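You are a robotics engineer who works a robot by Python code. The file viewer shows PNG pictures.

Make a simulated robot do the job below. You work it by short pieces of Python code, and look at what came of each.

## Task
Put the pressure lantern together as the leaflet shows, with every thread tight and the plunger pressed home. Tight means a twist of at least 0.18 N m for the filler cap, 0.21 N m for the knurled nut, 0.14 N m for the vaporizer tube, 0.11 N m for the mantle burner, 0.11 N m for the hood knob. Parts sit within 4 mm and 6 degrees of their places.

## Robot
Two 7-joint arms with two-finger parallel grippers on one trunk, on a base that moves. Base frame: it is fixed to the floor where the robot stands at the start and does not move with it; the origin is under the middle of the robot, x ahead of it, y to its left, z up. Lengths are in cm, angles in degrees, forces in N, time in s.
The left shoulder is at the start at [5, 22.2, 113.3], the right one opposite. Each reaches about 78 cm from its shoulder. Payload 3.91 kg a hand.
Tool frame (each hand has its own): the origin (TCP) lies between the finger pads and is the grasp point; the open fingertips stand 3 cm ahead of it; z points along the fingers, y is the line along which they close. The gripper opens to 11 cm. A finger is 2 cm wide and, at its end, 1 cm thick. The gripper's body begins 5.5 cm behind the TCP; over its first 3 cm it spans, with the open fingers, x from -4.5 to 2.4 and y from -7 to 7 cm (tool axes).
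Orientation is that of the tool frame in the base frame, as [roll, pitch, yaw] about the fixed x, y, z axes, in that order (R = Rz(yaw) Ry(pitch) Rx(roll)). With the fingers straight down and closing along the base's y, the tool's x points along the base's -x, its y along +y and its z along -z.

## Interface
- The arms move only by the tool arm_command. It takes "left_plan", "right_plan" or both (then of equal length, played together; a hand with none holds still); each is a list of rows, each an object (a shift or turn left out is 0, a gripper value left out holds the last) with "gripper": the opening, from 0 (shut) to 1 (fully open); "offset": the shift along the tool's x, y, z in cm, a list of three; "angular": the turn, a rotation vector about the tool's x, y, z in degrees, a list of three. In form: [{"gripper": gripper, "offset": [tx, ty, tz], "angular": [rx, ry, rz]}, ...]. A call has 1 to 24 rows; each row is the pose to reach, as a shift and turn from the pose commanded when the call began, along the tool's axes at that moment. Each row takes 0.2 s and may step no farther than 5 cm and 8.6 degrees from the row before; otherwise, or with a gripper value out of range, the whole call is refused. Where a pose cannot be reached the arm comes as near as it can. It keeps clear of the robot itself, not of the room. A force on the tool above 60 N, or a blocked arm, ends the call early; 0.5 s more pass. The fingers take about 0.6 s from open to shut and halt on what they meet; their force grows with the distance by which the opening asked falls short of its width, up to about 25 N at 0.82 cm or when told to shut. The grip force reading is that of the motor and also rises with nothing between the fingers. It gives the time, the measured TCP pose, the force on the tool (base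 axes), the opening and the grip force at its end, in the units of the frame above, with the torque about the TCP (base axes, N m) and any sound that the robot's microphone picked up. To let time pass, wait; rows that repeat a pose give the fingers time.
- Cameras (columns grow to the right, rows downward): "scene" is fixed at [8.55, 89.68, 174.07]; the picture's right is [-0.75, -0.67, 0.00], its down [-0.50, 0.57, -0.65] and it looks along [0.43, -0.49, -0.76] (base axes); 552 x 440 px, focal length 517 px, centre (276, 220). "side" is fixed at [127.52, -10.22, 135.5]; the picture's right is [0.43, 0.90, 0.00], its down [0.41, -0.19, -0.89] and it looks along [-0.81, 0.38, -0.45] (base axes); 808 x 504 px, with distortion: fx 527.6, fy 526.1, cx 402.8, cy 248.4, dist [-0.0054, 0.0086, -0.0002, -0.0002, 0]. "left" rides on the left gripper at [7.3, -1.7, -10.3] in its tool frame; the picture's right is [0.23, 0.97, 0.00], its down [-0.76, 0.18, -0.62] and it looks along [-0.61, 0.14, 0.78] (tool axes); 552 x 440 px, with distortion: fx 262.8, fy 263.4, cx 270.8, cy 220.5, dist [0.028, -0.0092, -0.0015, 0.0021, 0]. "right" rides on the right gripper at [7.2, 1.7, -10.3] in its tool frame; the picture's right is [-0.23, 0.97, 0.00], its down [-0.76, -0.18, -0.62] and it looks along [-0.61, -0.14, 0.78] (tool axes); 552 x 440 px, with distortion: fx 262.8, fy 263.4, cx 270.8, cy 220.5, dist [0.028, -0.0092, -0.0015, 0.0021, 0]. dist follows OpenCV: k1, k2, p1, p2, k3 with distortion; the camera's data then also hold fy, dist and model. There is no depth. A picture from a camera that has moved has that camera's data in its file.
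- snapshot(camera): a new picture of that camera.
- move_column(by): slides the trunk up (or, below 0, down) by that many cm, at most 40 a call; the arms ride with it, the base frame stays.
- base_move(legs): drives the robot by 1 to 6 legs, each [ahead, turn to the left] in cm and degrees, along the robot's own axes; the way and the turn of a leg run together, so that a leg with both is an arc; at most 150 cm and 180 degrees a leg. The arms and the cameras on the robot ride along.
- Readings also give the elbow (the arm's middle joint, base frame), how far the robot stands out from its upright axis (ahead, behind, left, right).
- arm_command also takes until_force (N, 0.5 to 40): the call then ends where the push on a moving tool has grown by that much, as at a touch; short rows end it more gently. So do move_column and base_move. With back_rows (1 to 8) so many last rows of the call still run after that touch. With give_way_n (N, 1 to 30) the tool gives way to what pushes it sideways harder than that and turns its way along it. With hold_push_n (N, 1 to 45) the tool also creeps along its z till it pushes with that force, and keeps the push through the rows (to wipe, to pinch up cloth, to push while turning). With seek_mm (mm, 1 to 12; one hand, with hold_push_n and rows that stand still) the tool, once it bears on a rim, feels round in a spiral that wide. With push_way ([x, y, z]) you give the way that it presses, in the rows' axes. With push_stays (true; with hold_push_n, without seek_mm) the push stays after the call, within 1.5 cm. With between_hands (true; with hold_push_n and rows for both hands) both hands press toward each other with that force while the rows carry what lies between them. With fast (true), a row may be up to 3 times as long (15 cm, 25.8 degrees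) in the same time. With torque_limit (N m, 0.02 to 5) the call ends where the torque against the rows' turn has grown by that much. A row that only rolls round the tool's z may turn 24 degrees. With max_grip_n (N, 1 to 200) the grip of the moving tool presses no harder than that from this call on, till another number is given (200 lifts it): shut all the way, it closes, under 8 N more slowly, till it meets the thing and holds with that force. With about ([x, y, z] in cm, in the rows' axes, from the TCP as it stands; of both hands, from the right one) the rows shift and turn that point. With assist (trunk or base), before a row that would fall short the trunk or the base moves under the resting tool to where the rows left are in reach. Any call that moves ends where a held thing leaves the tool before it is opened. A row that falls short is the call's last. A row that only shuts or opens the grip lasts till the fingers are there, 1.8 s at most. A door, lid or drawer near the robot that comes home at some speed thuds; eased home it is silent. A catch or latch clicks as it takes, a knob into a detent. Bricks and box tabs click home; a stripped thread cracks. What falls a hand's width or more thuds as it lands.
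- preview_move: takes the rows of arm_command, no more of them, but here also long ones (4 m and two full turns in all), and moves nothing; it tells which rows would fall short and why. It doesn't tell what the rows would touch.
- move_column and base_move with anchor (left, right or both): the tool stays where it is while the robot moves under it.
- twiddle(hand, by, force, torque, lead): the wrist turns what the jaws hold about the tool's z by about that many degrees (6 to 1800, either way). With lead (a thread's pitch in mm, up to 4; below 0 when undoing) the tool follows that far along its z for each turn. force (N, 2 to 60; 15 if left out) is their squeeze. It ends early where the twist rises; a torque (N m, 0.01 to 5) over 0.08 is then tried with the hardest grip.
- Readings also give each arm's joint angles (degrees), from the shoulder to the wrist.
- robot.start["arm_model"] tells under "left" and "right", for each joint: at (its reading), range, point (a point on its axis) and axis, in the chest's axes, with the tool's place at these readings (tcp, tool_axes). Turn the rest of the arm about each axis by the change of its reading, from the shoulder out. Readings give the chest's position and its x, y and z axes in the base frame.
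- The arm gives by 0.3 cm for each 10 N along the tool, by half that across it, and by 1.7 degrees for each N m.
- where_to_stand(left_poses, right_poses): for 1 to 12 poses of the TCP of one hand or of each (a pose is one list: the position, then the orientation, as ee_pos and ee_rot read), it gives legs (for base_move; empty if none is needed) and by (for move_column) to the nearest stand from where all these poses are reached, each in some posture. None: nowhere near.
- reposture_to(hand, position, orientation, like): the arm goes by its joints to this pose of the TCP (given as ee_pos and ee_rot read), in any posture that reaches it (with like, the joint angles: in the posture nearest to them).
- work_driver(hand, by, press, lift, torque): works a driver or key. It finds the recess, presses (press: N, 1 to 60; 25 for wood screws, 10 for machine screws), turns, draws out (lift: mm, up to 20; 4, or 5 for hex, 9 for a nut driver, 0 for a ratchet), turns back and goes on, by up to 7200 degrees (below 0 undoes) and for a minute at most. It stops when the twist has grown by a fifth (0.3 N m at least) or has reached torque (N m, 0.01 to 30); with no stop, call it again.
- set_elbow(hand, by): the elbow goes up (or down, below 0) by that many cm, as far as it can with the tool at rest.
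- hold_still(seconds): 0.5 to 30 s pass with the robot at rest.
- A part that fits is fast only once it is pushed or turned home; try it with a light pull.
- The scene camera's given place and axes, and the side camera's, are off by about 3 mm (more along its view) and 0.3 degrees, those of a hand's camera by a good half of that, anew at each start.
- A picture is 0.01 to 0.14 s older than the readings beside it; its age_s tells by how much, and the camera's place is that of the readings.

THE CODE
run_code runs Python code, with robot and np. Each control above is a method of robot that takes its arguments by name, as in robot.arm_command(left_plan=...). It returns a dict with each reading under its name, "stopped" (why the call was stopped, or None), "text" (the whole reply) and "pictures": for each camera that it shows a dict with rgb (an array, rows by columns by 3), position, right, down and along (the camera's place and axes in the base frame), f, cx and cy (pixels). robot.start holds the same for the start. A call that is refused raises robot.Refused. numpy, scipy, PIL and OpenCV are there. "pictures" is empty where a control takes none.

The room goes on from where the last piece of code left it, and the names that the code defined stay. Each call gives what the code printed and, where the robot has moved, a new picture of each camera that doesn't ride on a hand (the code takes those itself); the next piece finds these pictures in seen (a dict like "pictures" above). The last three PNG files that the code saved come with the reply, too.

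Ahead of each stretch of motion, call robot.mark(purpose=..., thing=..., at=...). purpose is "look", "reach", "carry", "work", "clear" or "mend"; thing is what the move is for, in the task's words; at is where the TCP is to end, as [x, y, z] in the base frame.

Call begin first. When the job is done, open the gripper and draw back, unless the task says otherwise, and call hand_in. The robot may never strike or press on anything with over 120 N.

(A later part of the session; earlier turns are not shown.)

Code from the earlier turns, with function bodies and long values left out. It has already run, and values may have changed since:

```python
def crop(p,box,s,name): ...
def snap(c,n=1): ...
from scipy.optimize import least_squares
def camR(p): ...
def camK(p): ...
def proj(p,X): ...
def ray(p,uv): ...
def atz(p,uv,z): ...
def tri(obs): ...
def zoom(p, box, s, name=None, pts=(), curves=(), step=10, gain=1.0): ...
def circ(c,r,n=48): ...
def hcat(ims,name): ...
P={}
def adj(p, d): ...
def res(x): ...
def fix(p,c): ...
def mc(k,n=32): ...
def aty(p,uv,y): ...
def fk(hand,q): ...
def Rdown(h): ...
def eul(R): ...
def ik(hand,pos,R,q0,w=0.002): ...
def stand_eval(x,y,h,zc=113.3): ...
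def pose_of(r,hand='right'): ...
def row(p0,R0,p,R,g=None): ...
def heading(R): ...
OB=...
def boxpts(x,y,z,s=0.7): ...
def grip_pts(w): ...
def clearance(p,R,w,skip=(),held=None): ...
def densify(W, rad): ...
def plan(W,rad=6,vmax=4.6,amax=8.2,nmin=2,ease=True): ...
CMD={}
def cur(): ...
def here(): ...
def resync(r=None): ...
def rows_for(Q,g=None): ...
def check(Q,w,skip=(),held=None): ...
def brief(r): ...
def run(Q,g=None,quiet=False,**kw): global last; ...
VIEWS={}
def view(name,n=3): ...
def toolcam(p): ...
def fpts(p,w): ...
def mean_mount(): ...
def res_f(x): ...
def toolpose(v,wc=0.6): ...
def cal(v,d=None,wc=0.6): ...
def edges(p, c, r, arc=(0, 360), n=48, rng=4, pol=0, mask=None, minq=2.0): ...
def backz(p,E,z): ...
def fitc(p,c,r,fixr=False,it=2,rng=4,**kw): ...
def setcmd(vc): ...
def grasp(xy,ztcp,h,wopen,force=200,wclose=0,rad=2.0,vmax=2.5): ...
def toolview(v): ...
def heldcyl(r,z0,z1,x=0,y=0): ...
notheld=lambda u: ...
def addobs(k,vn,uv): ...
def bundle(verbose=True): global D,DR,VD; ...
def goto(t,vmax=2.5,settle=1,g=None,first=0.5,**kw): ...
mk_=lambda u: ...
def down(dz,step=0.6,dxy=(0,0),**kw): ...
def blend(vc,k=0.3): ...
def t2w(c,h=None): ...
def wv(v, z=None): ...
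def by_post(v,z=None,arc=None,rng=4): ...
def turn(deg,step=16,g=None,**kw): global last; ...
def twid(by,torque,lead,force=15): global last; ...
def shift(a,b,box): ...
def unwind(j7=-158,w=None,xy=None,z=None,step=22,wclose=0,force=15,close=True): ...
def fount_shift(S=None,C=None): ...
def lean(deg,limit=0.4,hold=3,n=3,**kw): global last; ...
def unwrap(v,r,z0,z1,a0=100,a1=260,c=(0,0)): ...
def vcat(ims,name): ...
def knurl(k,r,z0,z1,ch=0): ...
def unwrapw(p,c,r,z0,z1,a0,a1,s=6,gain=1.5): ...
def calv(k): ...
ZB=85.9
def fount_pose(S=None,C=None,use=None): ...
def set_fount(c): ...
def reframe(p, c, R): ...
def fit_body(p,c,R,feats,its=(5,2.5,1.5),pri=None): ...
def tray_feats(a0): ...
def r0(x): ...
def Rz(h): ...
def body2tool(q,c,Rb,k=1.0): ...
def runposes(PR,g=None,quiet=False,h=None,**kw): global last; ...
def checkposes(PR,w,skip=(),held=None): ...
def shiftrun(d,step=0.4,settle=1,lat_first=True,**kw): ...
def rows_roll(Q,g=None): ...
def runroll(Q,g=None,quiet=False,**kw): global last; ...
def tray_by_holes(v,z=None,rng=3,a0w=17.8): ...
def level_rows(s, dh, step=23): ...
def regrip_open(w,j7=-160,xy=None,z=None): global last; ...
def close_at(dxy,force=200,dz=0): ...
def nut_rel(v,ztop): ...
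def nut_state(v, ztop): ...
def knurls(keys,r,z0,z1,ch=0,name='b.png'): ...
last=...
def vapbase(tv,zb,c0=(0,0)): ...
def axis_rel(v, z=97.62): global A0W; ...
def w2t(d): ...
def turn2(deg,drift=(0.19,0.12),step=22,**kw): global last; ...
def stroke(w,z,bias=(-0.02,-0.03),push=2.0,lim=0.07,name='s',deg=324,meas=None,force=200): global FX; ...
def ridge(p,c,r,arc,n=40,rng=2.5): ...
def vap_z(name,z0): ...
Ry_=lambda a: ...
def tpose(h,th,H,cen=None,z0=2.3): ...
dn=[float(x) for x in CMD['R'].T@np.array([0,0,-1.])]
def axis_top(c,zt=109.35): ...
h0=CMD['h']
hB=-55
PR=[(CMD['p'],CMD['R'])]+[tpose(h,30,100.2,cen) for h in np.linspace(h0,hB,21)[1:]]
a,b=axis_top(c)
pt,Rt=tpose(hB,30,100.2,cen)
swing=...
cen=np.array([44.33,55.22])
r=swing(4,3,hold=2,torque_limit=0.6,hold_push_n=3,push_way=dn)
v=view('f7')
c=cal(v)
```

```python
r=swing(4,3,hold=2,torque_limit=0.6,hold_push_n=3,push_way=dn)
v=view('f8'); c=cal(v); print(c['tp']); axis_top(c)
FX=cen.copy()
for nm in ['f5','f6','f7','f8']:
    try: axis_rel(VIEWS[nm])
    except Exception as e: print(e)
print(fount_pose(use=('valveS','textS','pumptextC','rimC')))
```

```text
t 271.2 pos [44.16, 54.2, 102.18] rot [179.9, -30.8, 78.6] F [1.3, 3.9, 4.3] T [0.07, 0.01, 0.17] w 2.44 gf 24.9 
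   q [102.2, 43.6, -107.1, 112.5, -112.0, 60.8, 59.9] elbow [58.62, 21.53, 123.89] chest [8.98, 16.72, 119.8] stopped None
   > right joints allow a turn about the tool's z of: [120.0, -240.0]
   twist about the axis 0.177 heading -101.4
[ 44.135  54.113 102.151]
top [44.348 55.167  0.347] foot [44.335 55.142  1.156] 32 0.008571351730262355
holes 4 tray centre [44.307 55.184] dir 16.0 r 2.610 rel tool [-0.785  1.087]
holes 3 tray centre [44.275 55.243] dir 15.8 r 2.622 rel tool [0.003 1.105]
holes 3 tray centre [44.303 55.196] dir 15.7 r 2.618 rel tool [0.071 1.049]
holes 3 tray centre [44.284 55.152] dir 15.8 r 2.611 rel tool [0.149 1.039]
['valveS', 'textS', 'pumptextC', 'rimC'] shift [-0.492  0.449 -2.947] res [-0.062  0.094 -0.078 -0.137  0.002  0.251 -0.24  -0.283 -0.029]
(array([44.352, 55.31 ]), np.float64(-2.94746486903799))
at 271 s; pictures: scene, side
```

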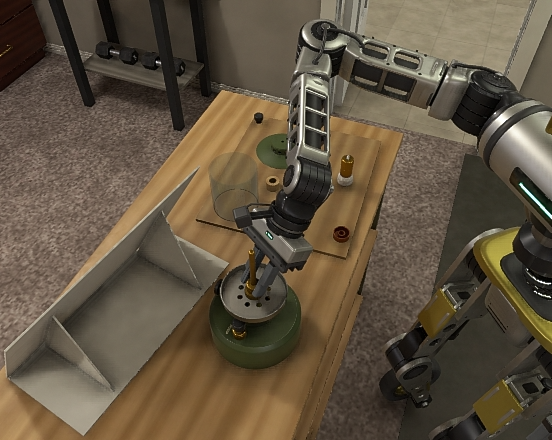

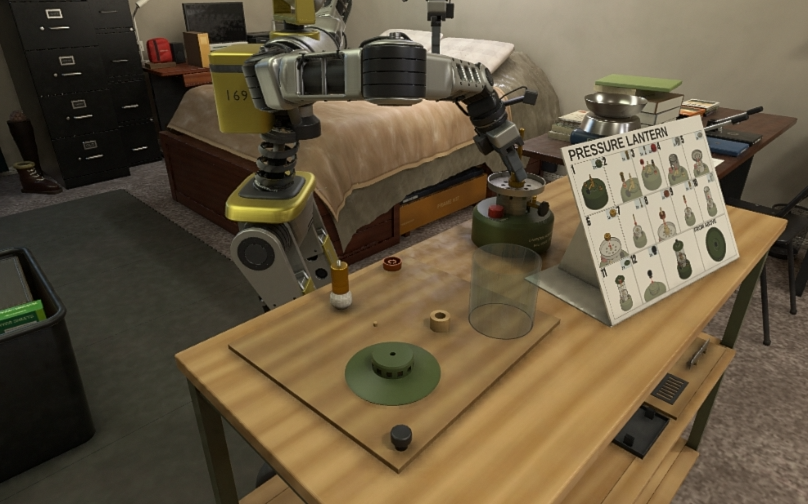

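```python
r=robot.hold_still(seconds=0.8); last=r; brief(r)
F=np.array(r['right_wrist_force']); T=np.array(r['right_ft_torque']); rr=(np.array(r['right_ee_pos'])-np.array([*cen,0]))/100; rr[2]=0
print('twist',T[2]+np.cross(rr,F)[2])
print(P)
C=snap('scene',4); S=snap('side',4); Ca=fix(C,'C'); Sa=fix(S,'S')
hcat([zoom(Ca,(325,218,360,250),14,gain=1.5),zoom(Sa,(375,250,410,282),14,gain=1.5)],'a.png')
```

```text
t 272.0 pos [44.16, 54.2, 102.18] rot [179.9, -30.8, 78.6] F [1.5, 2.9, 4.0] T [0.1, -0.02, 0.21] w 2.44 gf 24.9 
   q [102.2, 43.6, -107.1, 112.5, -112.0, 60.9, 59.9] elbow [58.62, 21.53, 123.89] chest [8.98, 16.72, 119.8] stopped None
twist 0.2203699999999999
{'tip': array([44.827, 54.816, 99.599]), 'shoulder': array([44.831, 54.821, 96.596]), 'fuel': array([46.637, 49.35 , 93.479]), 'pump': array([42.97 , 60.329, 93.504]), 'valve': array([51.532, 57.271, 94.602]), 'strainer': array([62.086, -1.676, 89.363]), 'collar': array([57.907,  5.278, 90.79 ]), 'burner': array([54.878, 12.901, 93.915]), 'nut': array([54.796, 17.551, 87.014]), 'vap': array([62.214, 16.093, 96.177]), 'cup': array([45.654, 26.511, 87.059]), 'tray': array([55.76 , 27.906, 86.146]), 'hood': array([73.748, 13.885, 89.048]), 'plunger': array([66.976, 25.201, 94.456]), 'cap': array([76.898, 26.913, 87.521]), 'knob': array([86.342,  9.274, 88.06 ]), 'globe': array([69.62 , 35.213, 97.174]), 'bc1': array([73.386, 44.283, 85.512]), 'bc2': array([41.47 , 30.544, 85.402]), 'tip2': array([44.531, 54.879, 99.584]), 'sh2': array([44.533, 54.882, 96.604])}
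at 272 s; pictures: scene, side, a.png
```

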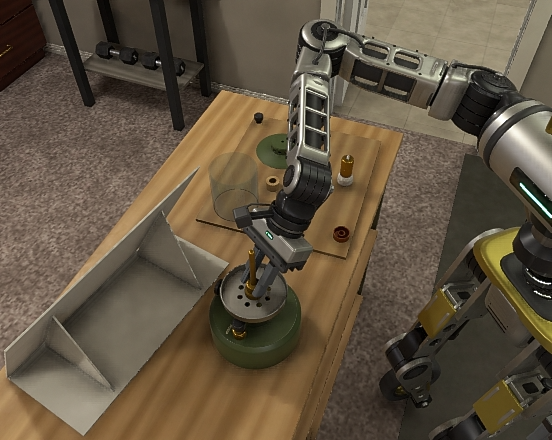

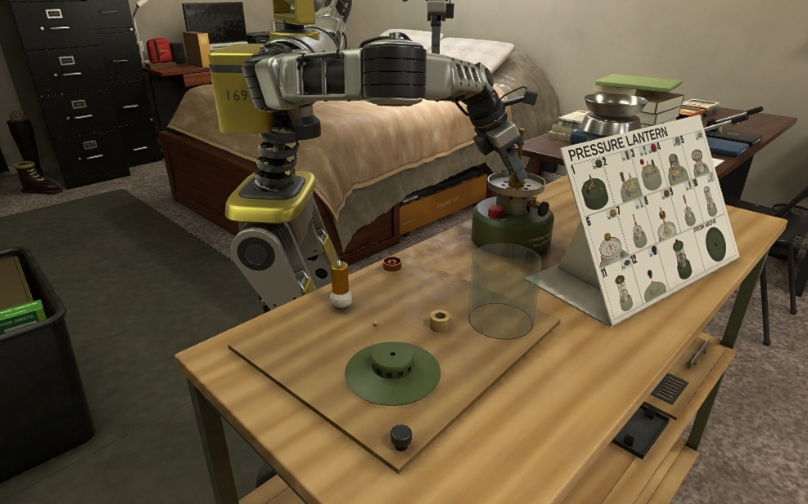

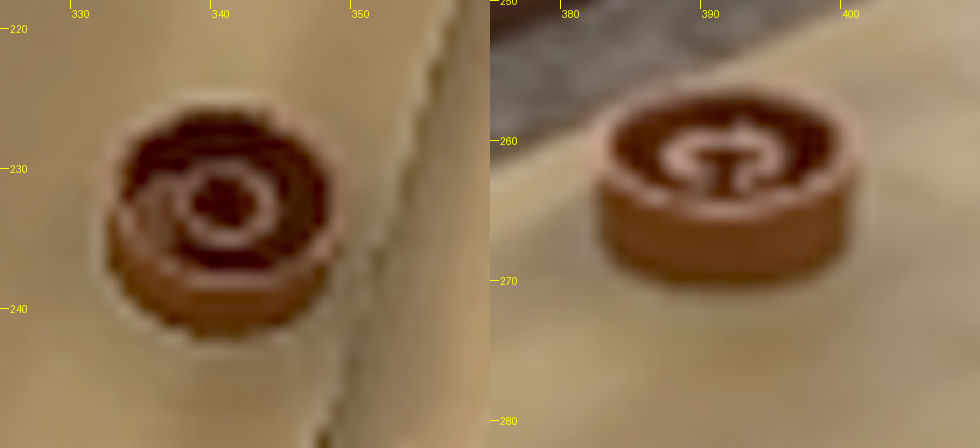

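```python
FX=np.array([44.35,55.18]); cen=FX.copy()
for k in ['fount','post','collarin','trayin','nutin']: OB[k]=(FX[0],FX[1])+tuple(OB[k][2:])
OB['tubein']=(FX[0],FX[1],0.5,109.4); OB['footin']=(FX[0],FX[1],1.23,100.55)
CUP=np.array([45.65,26.51]); hC=-42
H1=ZB+1.3+2.5
s=np.array([*FX,100.17,CMD['h']])
W=[s,s+[-0.4,-2.3,4.2,0],[44.6,43,104,-76],[CUP[0],CUP[1],H1+4,hC],[CUP[0],CUP[1],H1,hC]]
Q=plan(W,rad=3,vmax=4.0,amax=8); print(Q.round(1))
PR=[(CMD['p'],CMD['R'])]+[tpose(q[3],30,q[2],q[:2]) for q in Q]; PR.append(PR[-1])
checkposes(PR,5.0,skip=('post','nutin','trayin','collarin'))
checkposes(PR[4:]+[tpose(hC,30,ZB+1.3,CUP)],5.0,skip=('cup',))
```

```text
[[  44.2   54.3  101.8 -101.4]
 [  44.1   52.   103.9  -98.5]
 [  44.2   48.9  104.2  -91.1]
 [  44.4   45.9  104.1  -83.5]
 [  44.6   42.9  103.6  -76. ]
 [  44.8   39.6  101.9  -69. ]
 [  45.    36.4   99.9  -62.4]
 [  45.2   33.2   97.9  -55.9]
 [  45.4   30.1   95.9  -49.3]
 [  45.6   27.2   93.5  -43.5]
 [  45.6   26.5   91.   -42. ]
 [  45.6   26.5   89.7  -42. ]]
rows 14 min clearance (1.26, 'footin') row 0 max step 3.72 7.5 | every row is in reach
rows 11 min clearance (5.15, 'burner') row 10 max step 10.2 17.9 | every row is in reach
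at 272 s; pictures: scene, side
```

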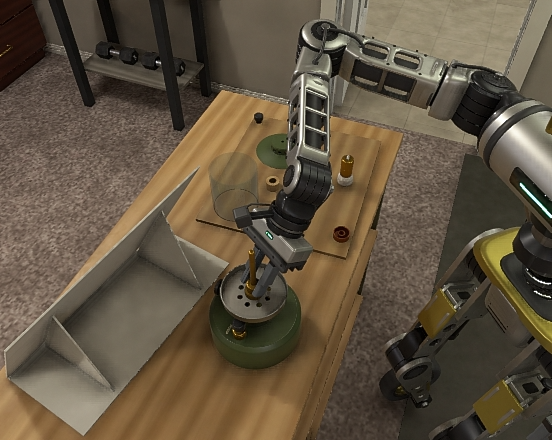

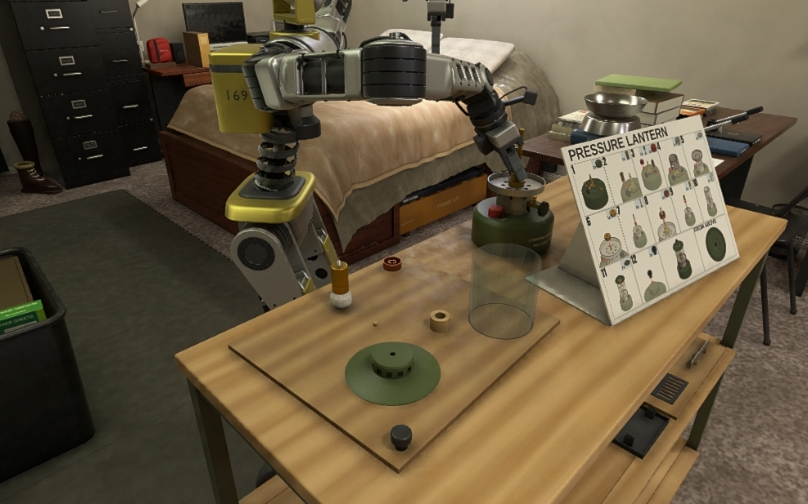

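```python
robot.mark(purpose='clear',thing='vaporizer tube',at=[float(x) for x in PR[2][0]])
r=runposes(PR[:1],g=5.0,quiet=True)
v=view('r_vap'); c=cal(v); print(c['tp'],CMD['p']); a,b=axis_top(c); FX=(a+b)/2; setcmd(c)
robot.mark(purpose='reach',thing='preheater cup',at=[float(x) for x in tpose(hC,30,ZB+1.3,CUP)[0]])
r=runposes(PR[1:],g=5.2,h=hC)
v=view('h_cup'); c=cal(v); print(c['tp'],CMD['p'],c['tR'][:,2],CMD['R'][:,2])
cc_,rr_,E=fitc(c,[*CUP,87.06],1.8,rng=6)
zoom(c,(200,100,340,260),5,'a.png',gain=1.4,curves=[circ(cc_,rr_,30)])
```

```text
[ 44.124  54.092 102.121] [ 44.16  54.2  102.18]
top [44.348 55.166  0.347] foot [44.345 55.151  1.144] 40 0.009934540805954462
t 276.0 pos [46.18, 25.65, 91.83] rot [-179.7, -30.0, 137.3] F [-0.5, 0.2, 0.2] T [0.0, -0.03, 0.01] w 5.24 gf 0.1 
   q [92.6, 102.8, -120.7, 133.8, -85.0, 50.1, -54.1] elbow [54.44, -7.45, 118.23] chest [8.88, 16.82, 119.57] stopped None
   > right joints allow a turn about the tool's z of: [220.0, -120.0]
[46.157 25.69  91.753] [46.505 25.74  91.692] [-0.372  0.334 -0.866] [-0.372  0.335 -0.866]
centre [45.578 26.491 87.06 ] r 1.669 n 48 med 0.006
at 276 s; pictures: scene, side, a.png
```

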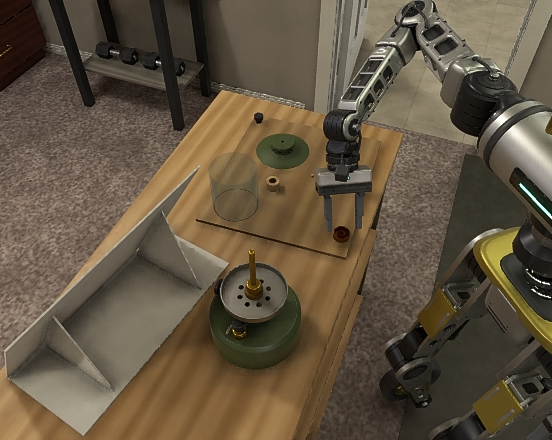

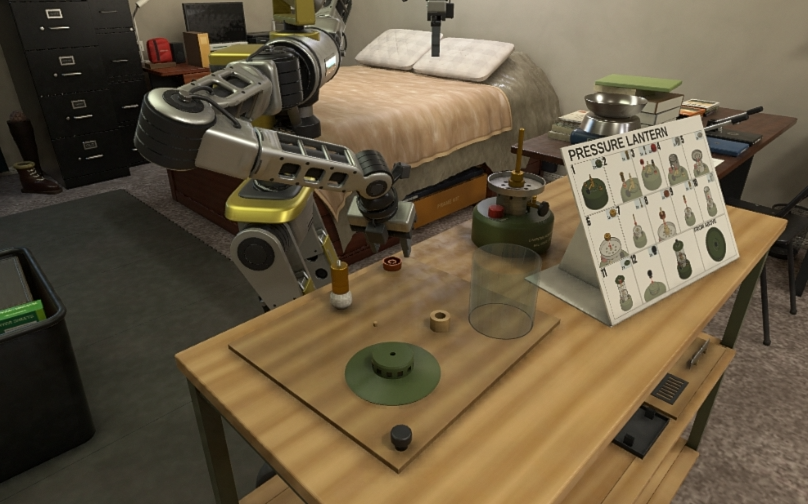

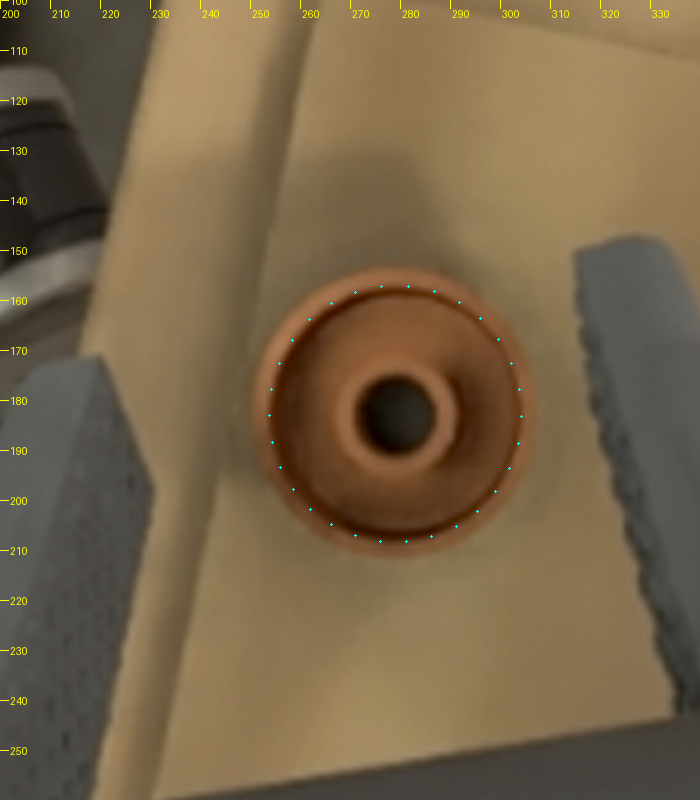

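```python
cb,rb,E=fitc(c,[*cc_[:2],86.9],0.54,rng=3); co,ro,E=fitc(c,[*cc_[:2],87.06],1.9,rng=1.8)
CUP=cc_[:2].copy()
CMD['p']=c['tp'].copy()
Hg=ZB+1.3
PR=[tpose(hC,30,H,CUP) for H in (Hg+1.7,Hg+0.6,Hg,Hg,Hg)]
r=runposes(PR,g=[5.2,5.2,5.2,4.6,0],h=hC,max_grip_n=12)
v=view('g_cup'); c=cal(v); print(c['tp'],CMD['p'])
cc_,rr_,E=fitc(c,[*CUP,87.06],1.67,rng=3,arc=(hC+100,hC+260)); cb,rb,E=fitc(c,[*cc_[:2],86.9],0.54,rng=3)
print('cup bottom in tool',c['tR'].T@(np.array([*cb[:2],ZB])-c['tp']),'axis in tool',c['tR'].T@[0,0,1])
zoom(c,(200,100,340,260),5,'a.png',gain=1.4,curves=[circ(cc_,rr_,30),circ(cb,rb,20)])
```

```text
centre [45.571 26.487 86.9  ] r 0.553 n 48 med 0.006
centre [45.562 26.485 87.06 ] r 1.877 n 48 med 0.007
t 278.3 pos [46.49, 25.75, 89.21] rot [-179.6, -30.0, 137.5] F [-0.4, 0.2, -0.5] T [-0.02, -0.02, -0.02] w 3.52 gf 11.9 
   q [90.0, 99.7, -123.9, 130.5, -86.1, 44.6, -56.0] elbow [55.35, -6.12, 118.54] chest [8.89, 16.83, 119.57] stopped None
   > right joints allow a turn about the tool's z of: [220.0, -110.0]
[46.567 25.751 89.155] [46.432 25.721 89.192]
centre [45.667 26.545 87.06 ] r 1.683 n 48 med 0.004
centre [45.642 26.561 86.9  ] r 0.556 n 48 med 0.004
cup bottom in tool [-0.561 -0.009  3.434] axis in tool [ 0.5   -0.005 -0.866]
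at 278 s; pictures: scene, side, a.png
```

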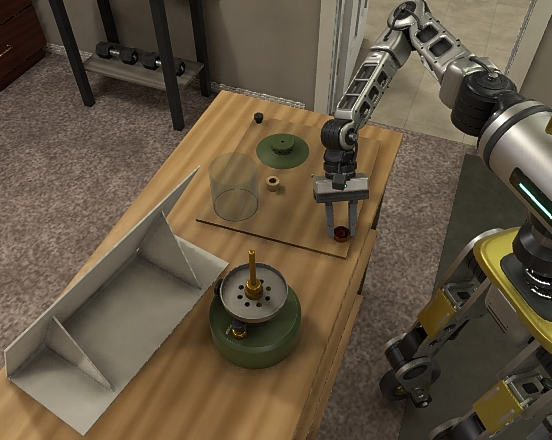

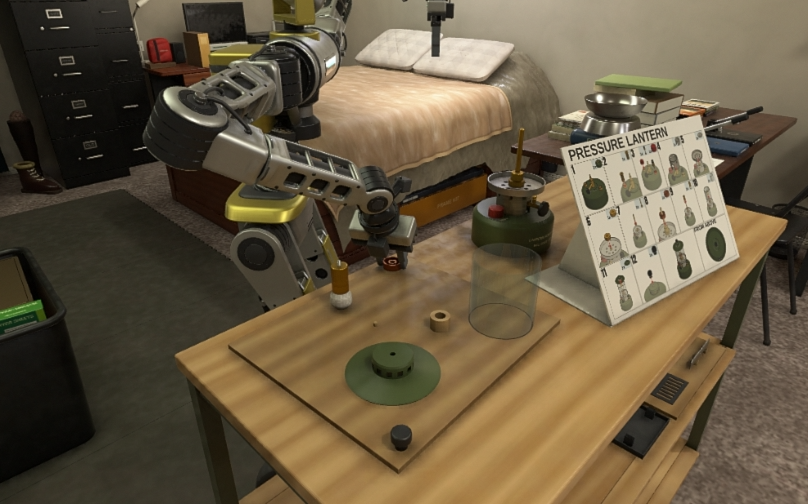

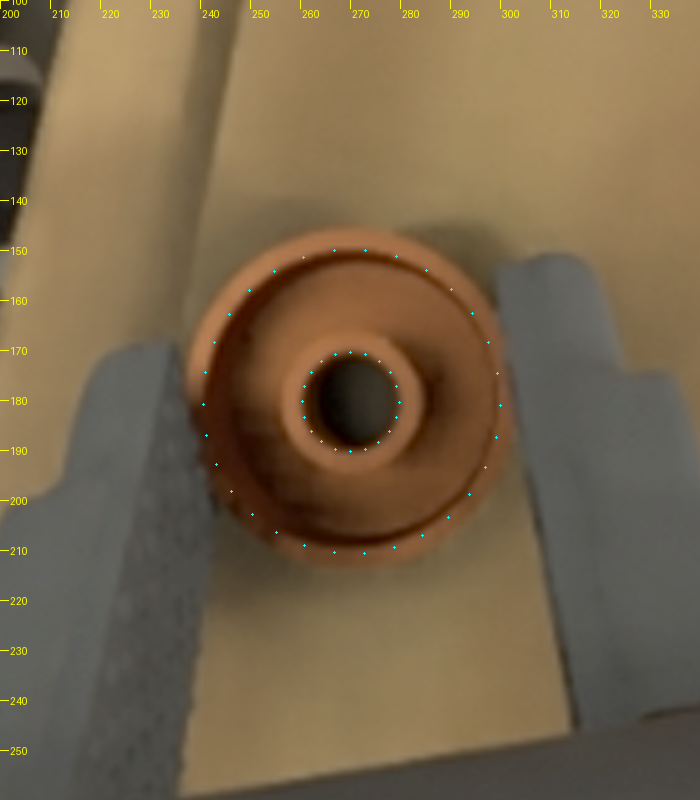

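```python
cupT=c['tR'].T@(np.array([*cb[:2],ZB])-c['tp']); upT=c['tR'].T@np.array([0,0,1.])
OB.pop('cup',None)
CMD['p']=(c['tp']+CMD['p'])/2
def cpose(q):
    R=Rdown(q[3])@Ry_(30); return np.asarray(q[:3])-R@cupT,R
s=np.array([*(CMD['p']+CMD['R']@cupT),hC]); hC2=-50
W=[s,s+[0,0.3,4,0],[45,44,111.5,-47],[FX[0],FX[1],112,hC2],[FX[0],FX[1],110.4,hC2]]
Q=plan(W,rad=4,vmax=4.2,amax=8); print(Q.round(1))
PR=[cpose(q) for q in Q]; PR.append(PR[-1])
heldc=np.vstack([cupT+Ry_(30).T@Rdown(0).T@p for p in np.vstack([circ([0,0,0],1.9,16),circ([0,0,0],0.3,8),circ([0,0,1.16],1.9,16)])])
cl,pv=checkposes(PR,3.6,held=heldc)
if cl>0.5 and 'every' in pv:
    robot.mark(purpose='carry',thing='preheater cup',at=[float(x) for x in cpose([*FX,100.6,hC2])[0]])
    r=runposes(PR,h=hC2)
    v=view('o_cup'); c=cal(v); print(c['tp'],CMD['p'],c['tR']@upT)
    Xc=c['tp']+c['tR']@cupT; print('cup bottom',Xc)
    d,cen=axis_rel(v)
    S=snap('side',4); Sa=fix(S,'S')
    hcat([zoom(c,(190,100,350,260),4,gain=1.4,curves=[circ(Xc+[0,0,1.0],0.555,20),circ([*FX,109.35],.35,12)]),zoom(Sa,(495,100,550,165),10)],'a.png')
```

```text
[[ 45.6  26.8  88.  -42. ]
 [ 45.5  28.1  91.2 -42.4]
 [ 45.5  30.5  94.5 -43.1]
 [ 45.4  33.1  97.7 -43.8]
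 [ 45.3  35.6 101.  -44.6]
 [ 45.2  38.2 104.2 -45.3]
 [ 45.1  40.7 107.4 -46.1]
 [ 45.   43.6 110.3 -46.9]
 [ 44.8  47.5 111.6 -47.9]
 [ 44.6  51.6 111.8 -49. ]
 [ 44.4  54.4 111.5 -49.8]
 [ 44.3  55.2 110.4 -50. ]]
rows 13 min clearance (1.0, 'tubein') row 11 max step 4.11 1.1 | every row is in reach
t 281.2 pos [45.35, 54.49, 113.52] rot [-179.6, -29.7, 129.5] F [0.6, -0.3, 0.3] T [0.0, 0.0, -0.01] w 3.52 gf 12.3 
   q [108.0, 46.5, -96.3, 93.2, -65.8, 68.6, -22.8] elbow [58.53, 19.65, 126.32] chest [8.99, 16.64, 119.88] stopped None
   > right joints allow a turn about the tool's z of: [220.0, -150.0]
[ 45.41   54.466 113.477] [ 45.145  54.221 113.654] [-0.003  0.005  1.   ]
cup bottom [ 44.616  55.379 110.215]
Traceback (most recent call last):
  File "code120", line 17, in <module>
    d,cen=axis_rel(v)
          ~~~~~~~~^^^
  File "code98", line 20, in axis_rel
    s=least_squares(lambda x:np.r_[(x[:2]+x[3]*np.stack([np.cos(A+x[2]),np.sin(A+x[2])],1)-B).ravel(),(x[3]-2.6)*.5],[*FX,0,2.59])
  File "code98", line 20, in <lambda>
    s=least_squares(lambda x:np.r_[(x[:2]+x[3]*np.stack([np.cos(A+x[2]),np.sin(A+x[2])],1)-B).ravel(),(x[3]-2.6)*.5],[*FX,0,2.59])
                                    ~~~~~~~~~~~~~~~~~~~~~~~~~~~~~~~~~~~~~~~~~~~~~~~~~~~~~~^~
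ValueError: operands could not be broadcast together with shapes (0,2) (0,)
at 281 s; pictures: scene, side
```

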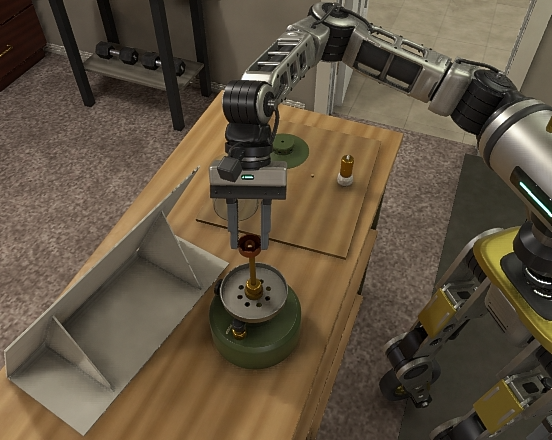

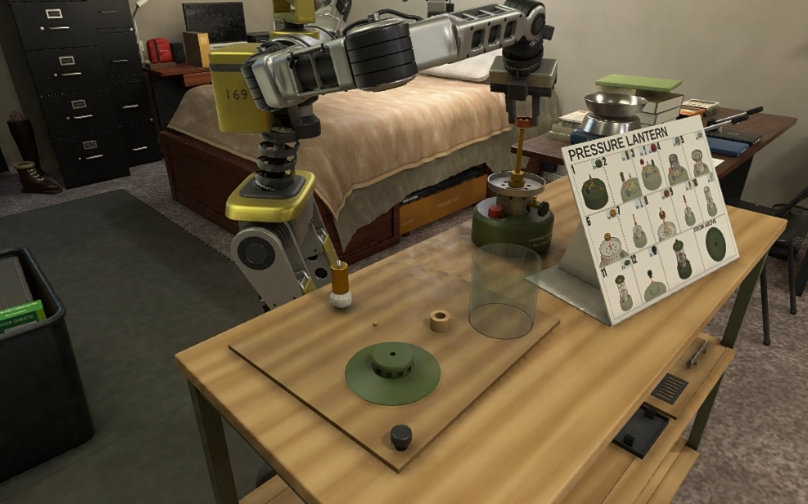

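```python
S=snap('side',4); Sa=fix(S,'S')
hcat([zoom(c,(210,120,330,240),6,gain=1.4,curves=[circ(Xc+[0,0,1.0],0.555,20),circ([*FX,109.35],.35,12),circ([*FX,98.87],5.83,80)]),zoom(Sa,(500,105,545,150),14)],'a.png')
```

```text
at 281 s; pictures: a.png
```

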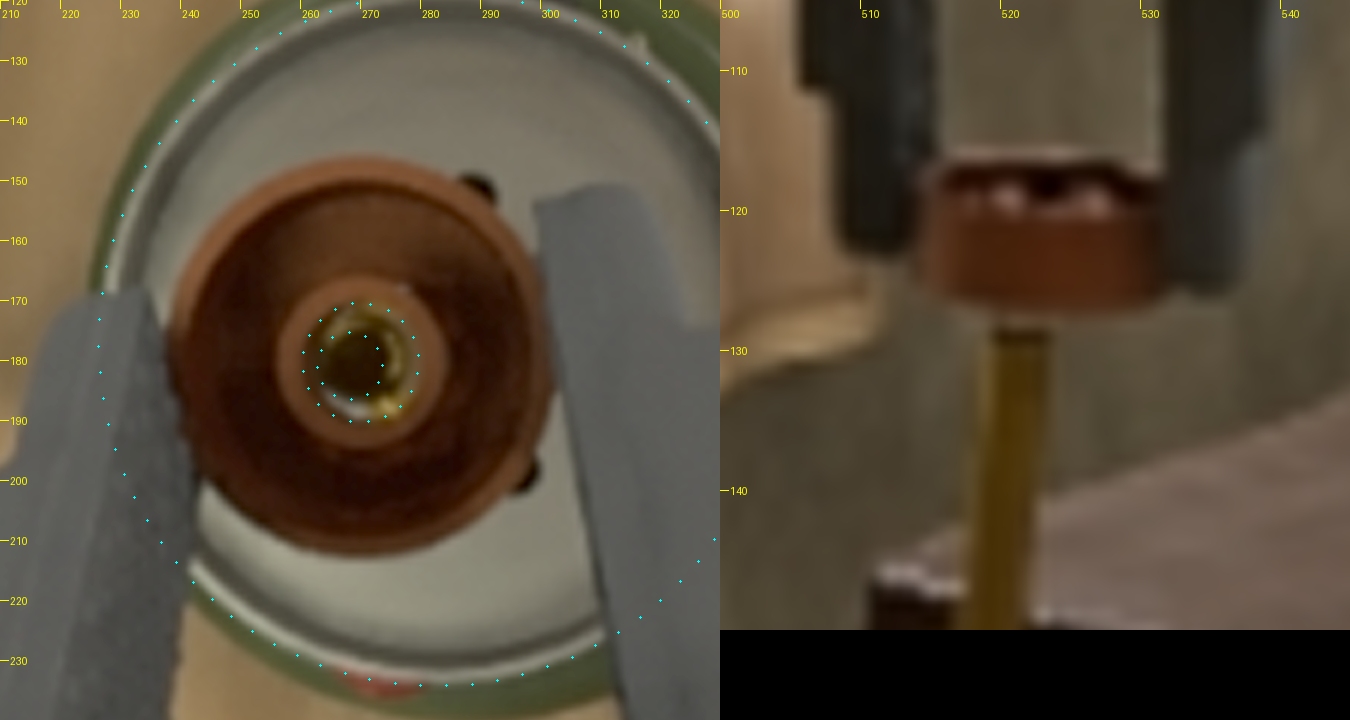

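```python
E,val=ridge(c,[*FX,98.87],5.7,(hC2-50,hC2+45),rng=3,n=30); E2,val=ridge(c,[*FX,98.87],5.7,(hC2+120,hC2+250),rng=3,n=30)
B=backz(c,np.vstack([E,E2]),98.87); s=least_squares(lambda x:np.hypot(B[:,0]-x[0],B[:,1]-x[1])-x[2],[*FX,5.7],loss='soft_l1',f_scale=.03); print('rim',s.x,len(B),np.median(abs(s.fun)))
ct,rt,Et=fitc(c,[*FX,109.35],0.33,rng=2.5,pol=1)
cb2,rb2,E=fitc(c,Xc+[0,0,1.0],0.555,rng=2); cc2,rr2,E=fitc(c,Xc+[0,0,1.16],1.68,rng=2,pol=1)
print(Xc,FX)
hcat([zoom(c,(252,163,288,199),16,gain=1.8,pts=list(Et),curves=[circ(ct,0.48,20)]),zoom(c,(210,110,350,250),4,pts=list(np.vstack([E,E2])))],'a.png')
```

```text
rim [44.354 55.271  5.742] 54 0.005741268847678338
centre [ 44.448  55.203 109.35 ] r 0.379 n 48 med 0.016
centre [ 44.548  55.384 111.215] r 0.514 n 48 med 0.026
centre [ 44.627  55.276 111.375] r 1.744 n 48 med 0.025
[ 44.616  55.379 110.215] [44.347 55.158]
at 281 s; pictures: a.png
```

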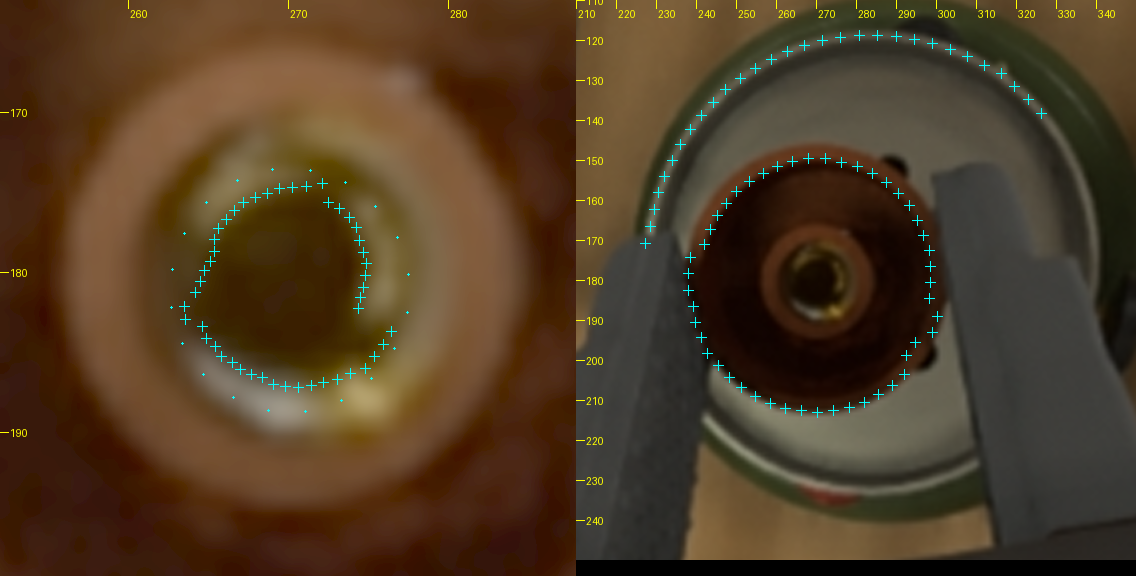

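```python
tt=backz(c,np.array([[270.3,179.9]]),109.35)[0]; print(tt)
ax=(np.array(tt[:2])+np.array([44.40,55.26]))/2; print(ax, ax-Xc[:2])
CMD['p']=c['tp'].copy()
sh=ax-Xc[:2]
PR=[(CMD['p']+[sh[0],sh[1],-dz],CMD['R']) for dz in (0.15,0.4,0.7,1.0,1.3,1.7,2.1)]
r=runposes(PR,until_force=2.5)
v=view('i_cup'); c=cal(v); Xc=c['tp']+c['tR']@cupT; print('cup bottom',Xc)
S=snap('side',4); Sa=fix(S,'S')
hcat([zoom(c,(220,130,320,230),6,gain=1.4,curves=[circ(Xc+[0,0,1.0],0.555,20),circ([*ax,109.35],.35,12)]),zoom(Sa,(500,105,545,150),14)],'a.png')
```

```text
[ 44.422  55.28  109.35 ]
[44.411 55.27 ] [-0.205 -0.109]
t 282.9 pos [45.17, 54.42, 112.59] rot [-179.6, -29.7, 129.5] F [-1.8, 0.6, -1.0] T [-0.05, 0.02, 0.02] w 3.52 gf 11.8 
   q [107.1, 47.0, -96.5, 94.2, -66.6, 67.6, -22.5] elbow [58.57, 19.16, 125.78] chest [8.99, 16.65, 119.88] stopped stopped in row 6 (right hand): the force on the tool changed by as much as was asked; the commanded pose now lies on the row's line, as far along as the tool got
   > right joints allow a turn about the tool's z of: [220.0, -150.0]
   > stopped in row 6 (right hand): the force on the tool changed by as much as was asked; the commanded pose now lies on the row's line, as far along as the tool got
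cup bottom [ 44.444  55.264 109.31 ]
at 283 s; pictures: scene, side, a.png
```

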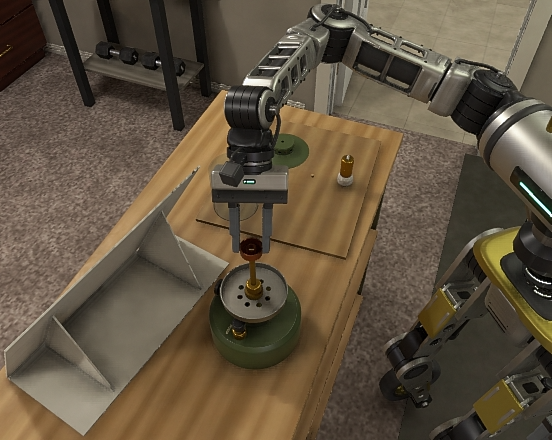

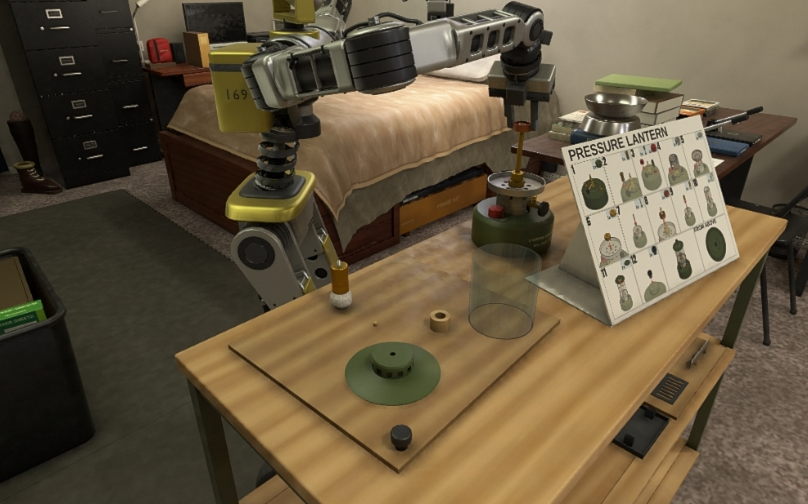

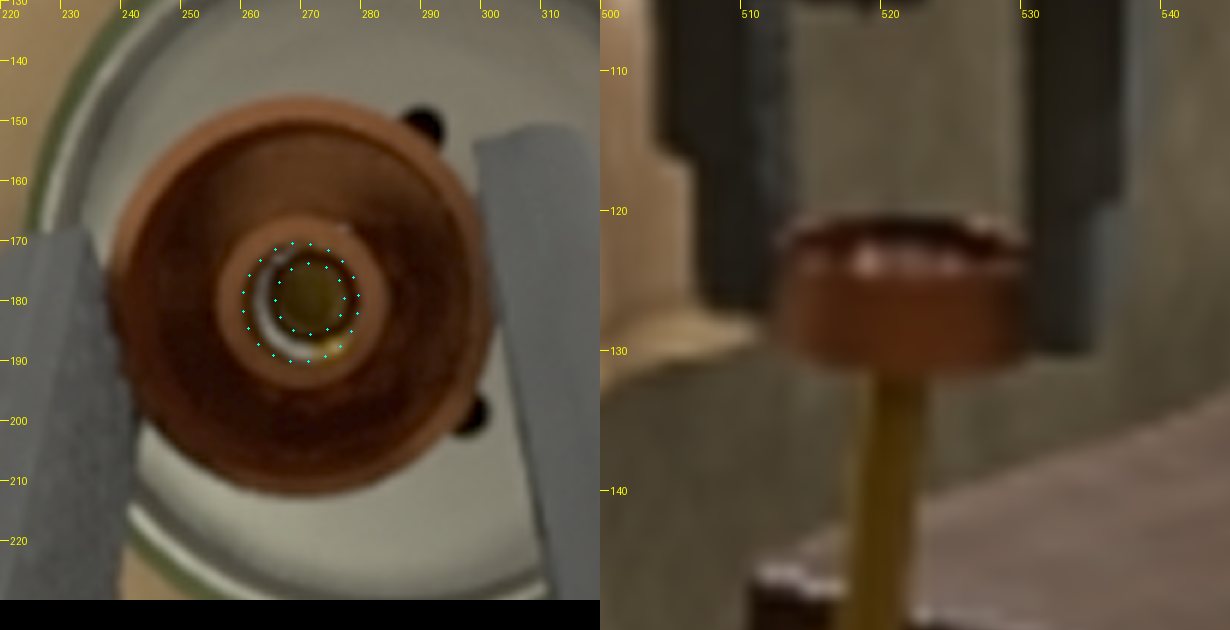

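```python
sh=np.array([-0.06,0.08])
PR=[(CMD['p']+[sh[0],sh[1],-dz],CMD['R']) for dz in (0.05,0.4,0.8,1.3,1.8,1.8)]
r=runposes(PR,until_force=4)
v=view('i_cup2'); c=cal(v); Xc=c['tp']+c['tR']@cupT; print('cup bottom',Xc)
S=snap('side',4); Sa=fix(S,'S')
hcat([zoom(c,(220,130,320,230),6,gain=1.4,curves=[circ(Xc+[0,0,1.0],0.555,20),circ([*ax,109.35],.35,12)]),zoom(Sa,(500,105,545,150),14)],'a.png')
```

```text
t 284.4 pos [45.16, 54.4, 110.99] rot [-179.6, -29.7, 129.5] F [-0.2, -1.0, -0.3] T [-0.02, -0.01, 0.01] w 3.52 gf 11.9 
   q [105.3, 47.3, -97.1, 95.1, -68.0, 65.7, -22.6] elbow [58.93, 19.47, 125.46] chest [8.99, 16.65, 119.88] stopped None
   > right joints allow a turn about the tool's z of: [220.0, -150.0]
cup bottom [ 44.429  55.318 107.667]
at 284 s; pictures: scene, side, a.png
```

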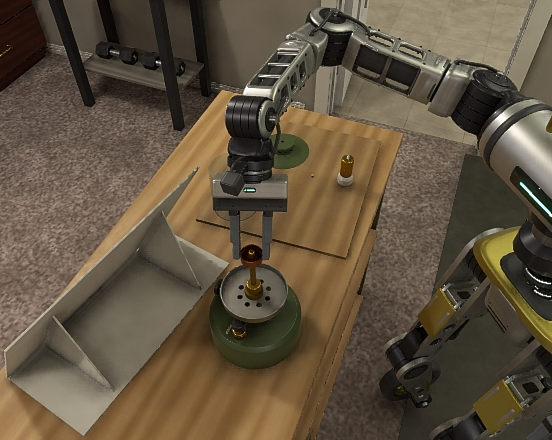

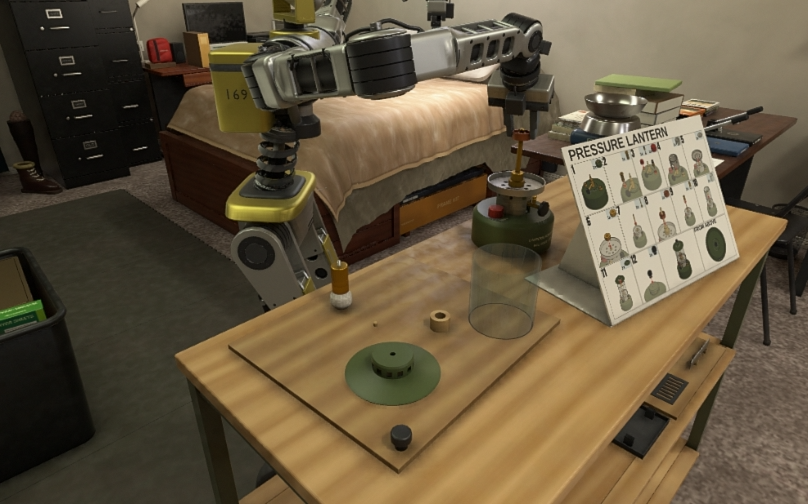

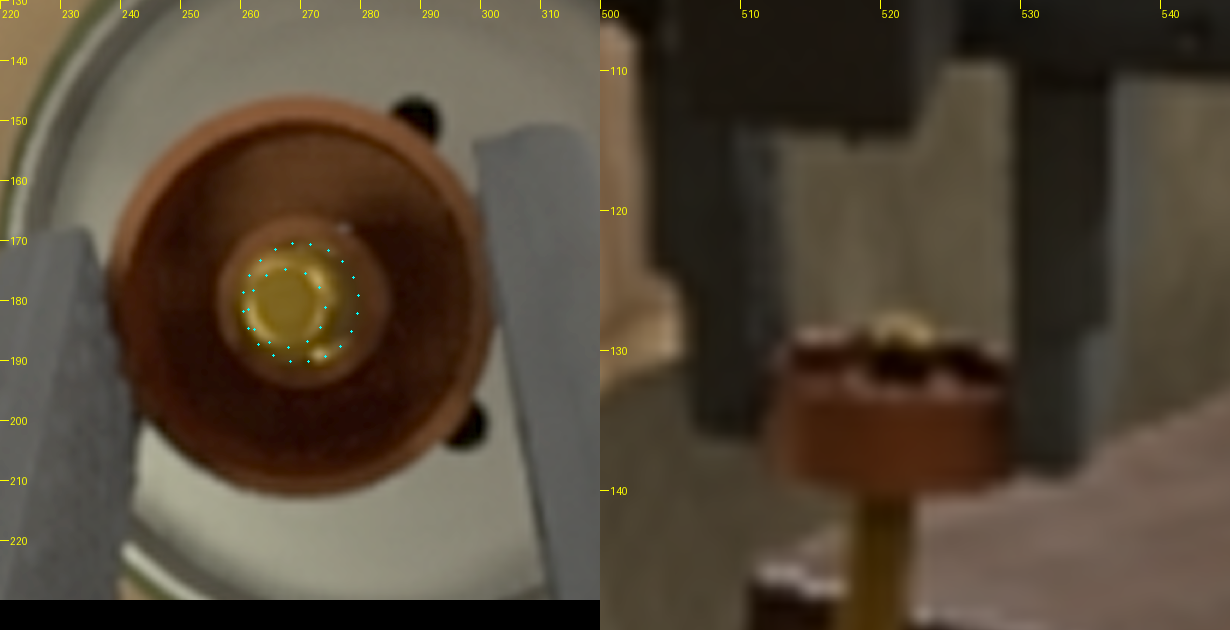

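```python
PR=[(CMD['p']+[0,-0.03,-dz],CMD['R']) for dz in list(np.arange(0.5,6.6,0.5))+[6.8,7.05,7.3,7.5]]
r=runposes(PR,until_force=3.5)
v=view('i_cup3'); c=cal(v); Xc=c['tp']+c['tR']@cupT; print('cup bottom',Xc)
S=snap('side',4); Sa=fix(S,'S')
hcat([zoom(c,(200,120,330,240),5,gain=1.4),zoom(Sa,(490,140,545,200),10,gain=1.3)],'a.png')
```

```text
t 288.3 pos [45.15, 54.28, 103.93] rot [-179.6, -29.7, 129.5] F [0.2, 0.1, 0.5] T [-0.04, 0.02, -0.02] w 3.52 gf 11.7 
   q [97.9, 48.0, -99.6, 97.0, -73.6, 58.0, -23.3] elbow [59.62, 19.42, 122.56] chest [8.99, 16.64, 119.88] stopped stopped in row 17 (right hand): the force on the tool changed by as much as was asked; the commanded pose now lies on the row's line, as far along as the tool got
   > right joints allow a turn about the tool's z of: [220.0, -150.0]
   > stopped in row 17 (right hand): the force on the tool changed by as much as was asked; the commanded pose now lies on the row's line, as far along as the tool got
cup bottom [ 44.435  55.251 100.69 ]
at 288 s; pictures: scene, side, a.png
```

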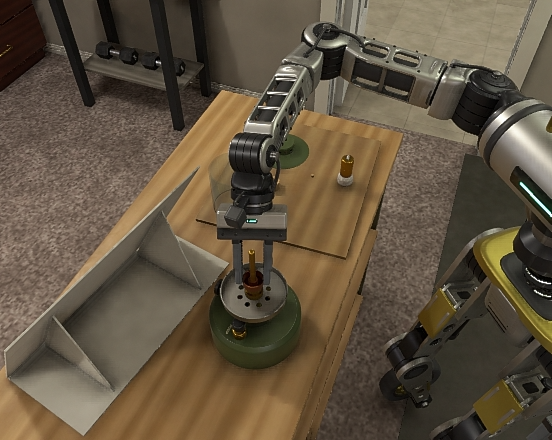

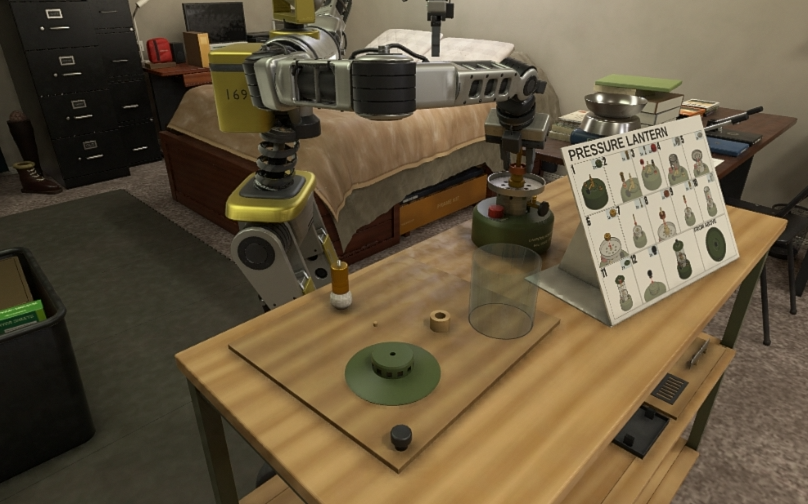

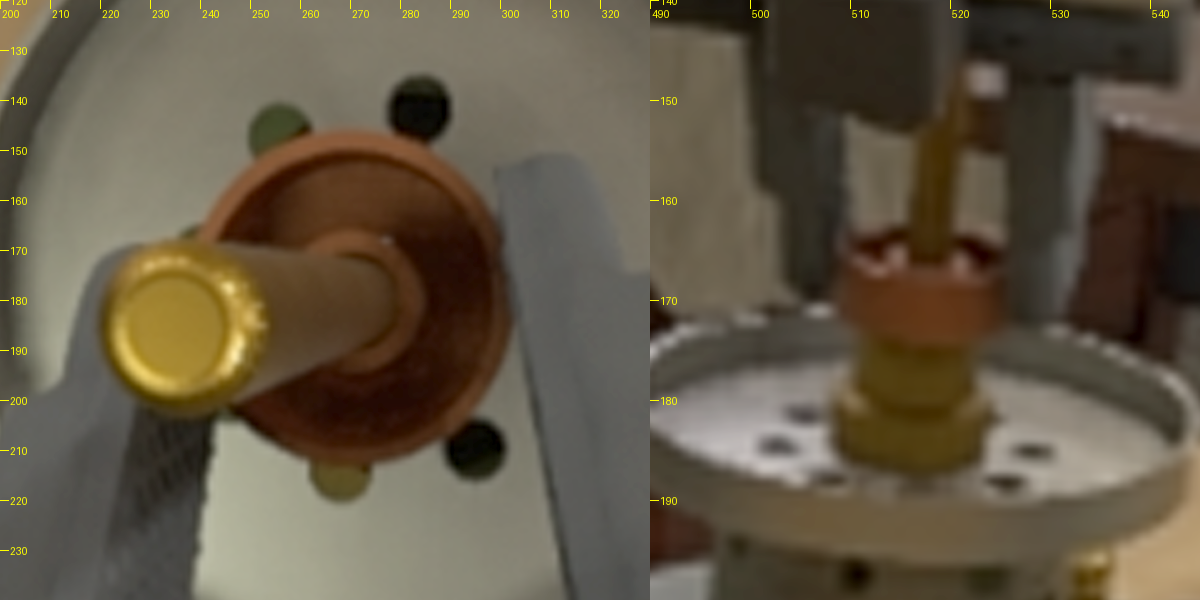

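```python
a,b=axis_top(c); print(a)
S=snap('side',8); Sa=fix(S,'S'); C=snap('scene',8); Ca=fix(C,'C')
BU=np.array([54.88,12.90])
cv=[circ([*BU,93.92],1.4,24),circ([*BU,89.2],1.4,24),circ([*BU,87.4],1.8,24),circ([*BU,94.9],.3,8)]
hcat([zoom(Sa,(320,250,360,315),12,gain=1.3,curves=cv),zoom(Sa,(320,250,360,315),12,gain=1.3),zoom(Ca,(330,145,365,195),14,gain=1.3)],'a.png')
zoom(Sa,(590,190,745,325),7,'b.png',gain=1.1)
```

```text
top [44.401 55.258  0.347] foot [44.299 55.283  1.149] 16 0.05007475456126964
[44.401 55.258]
at 288 s; pictures: a.png, b.png
```

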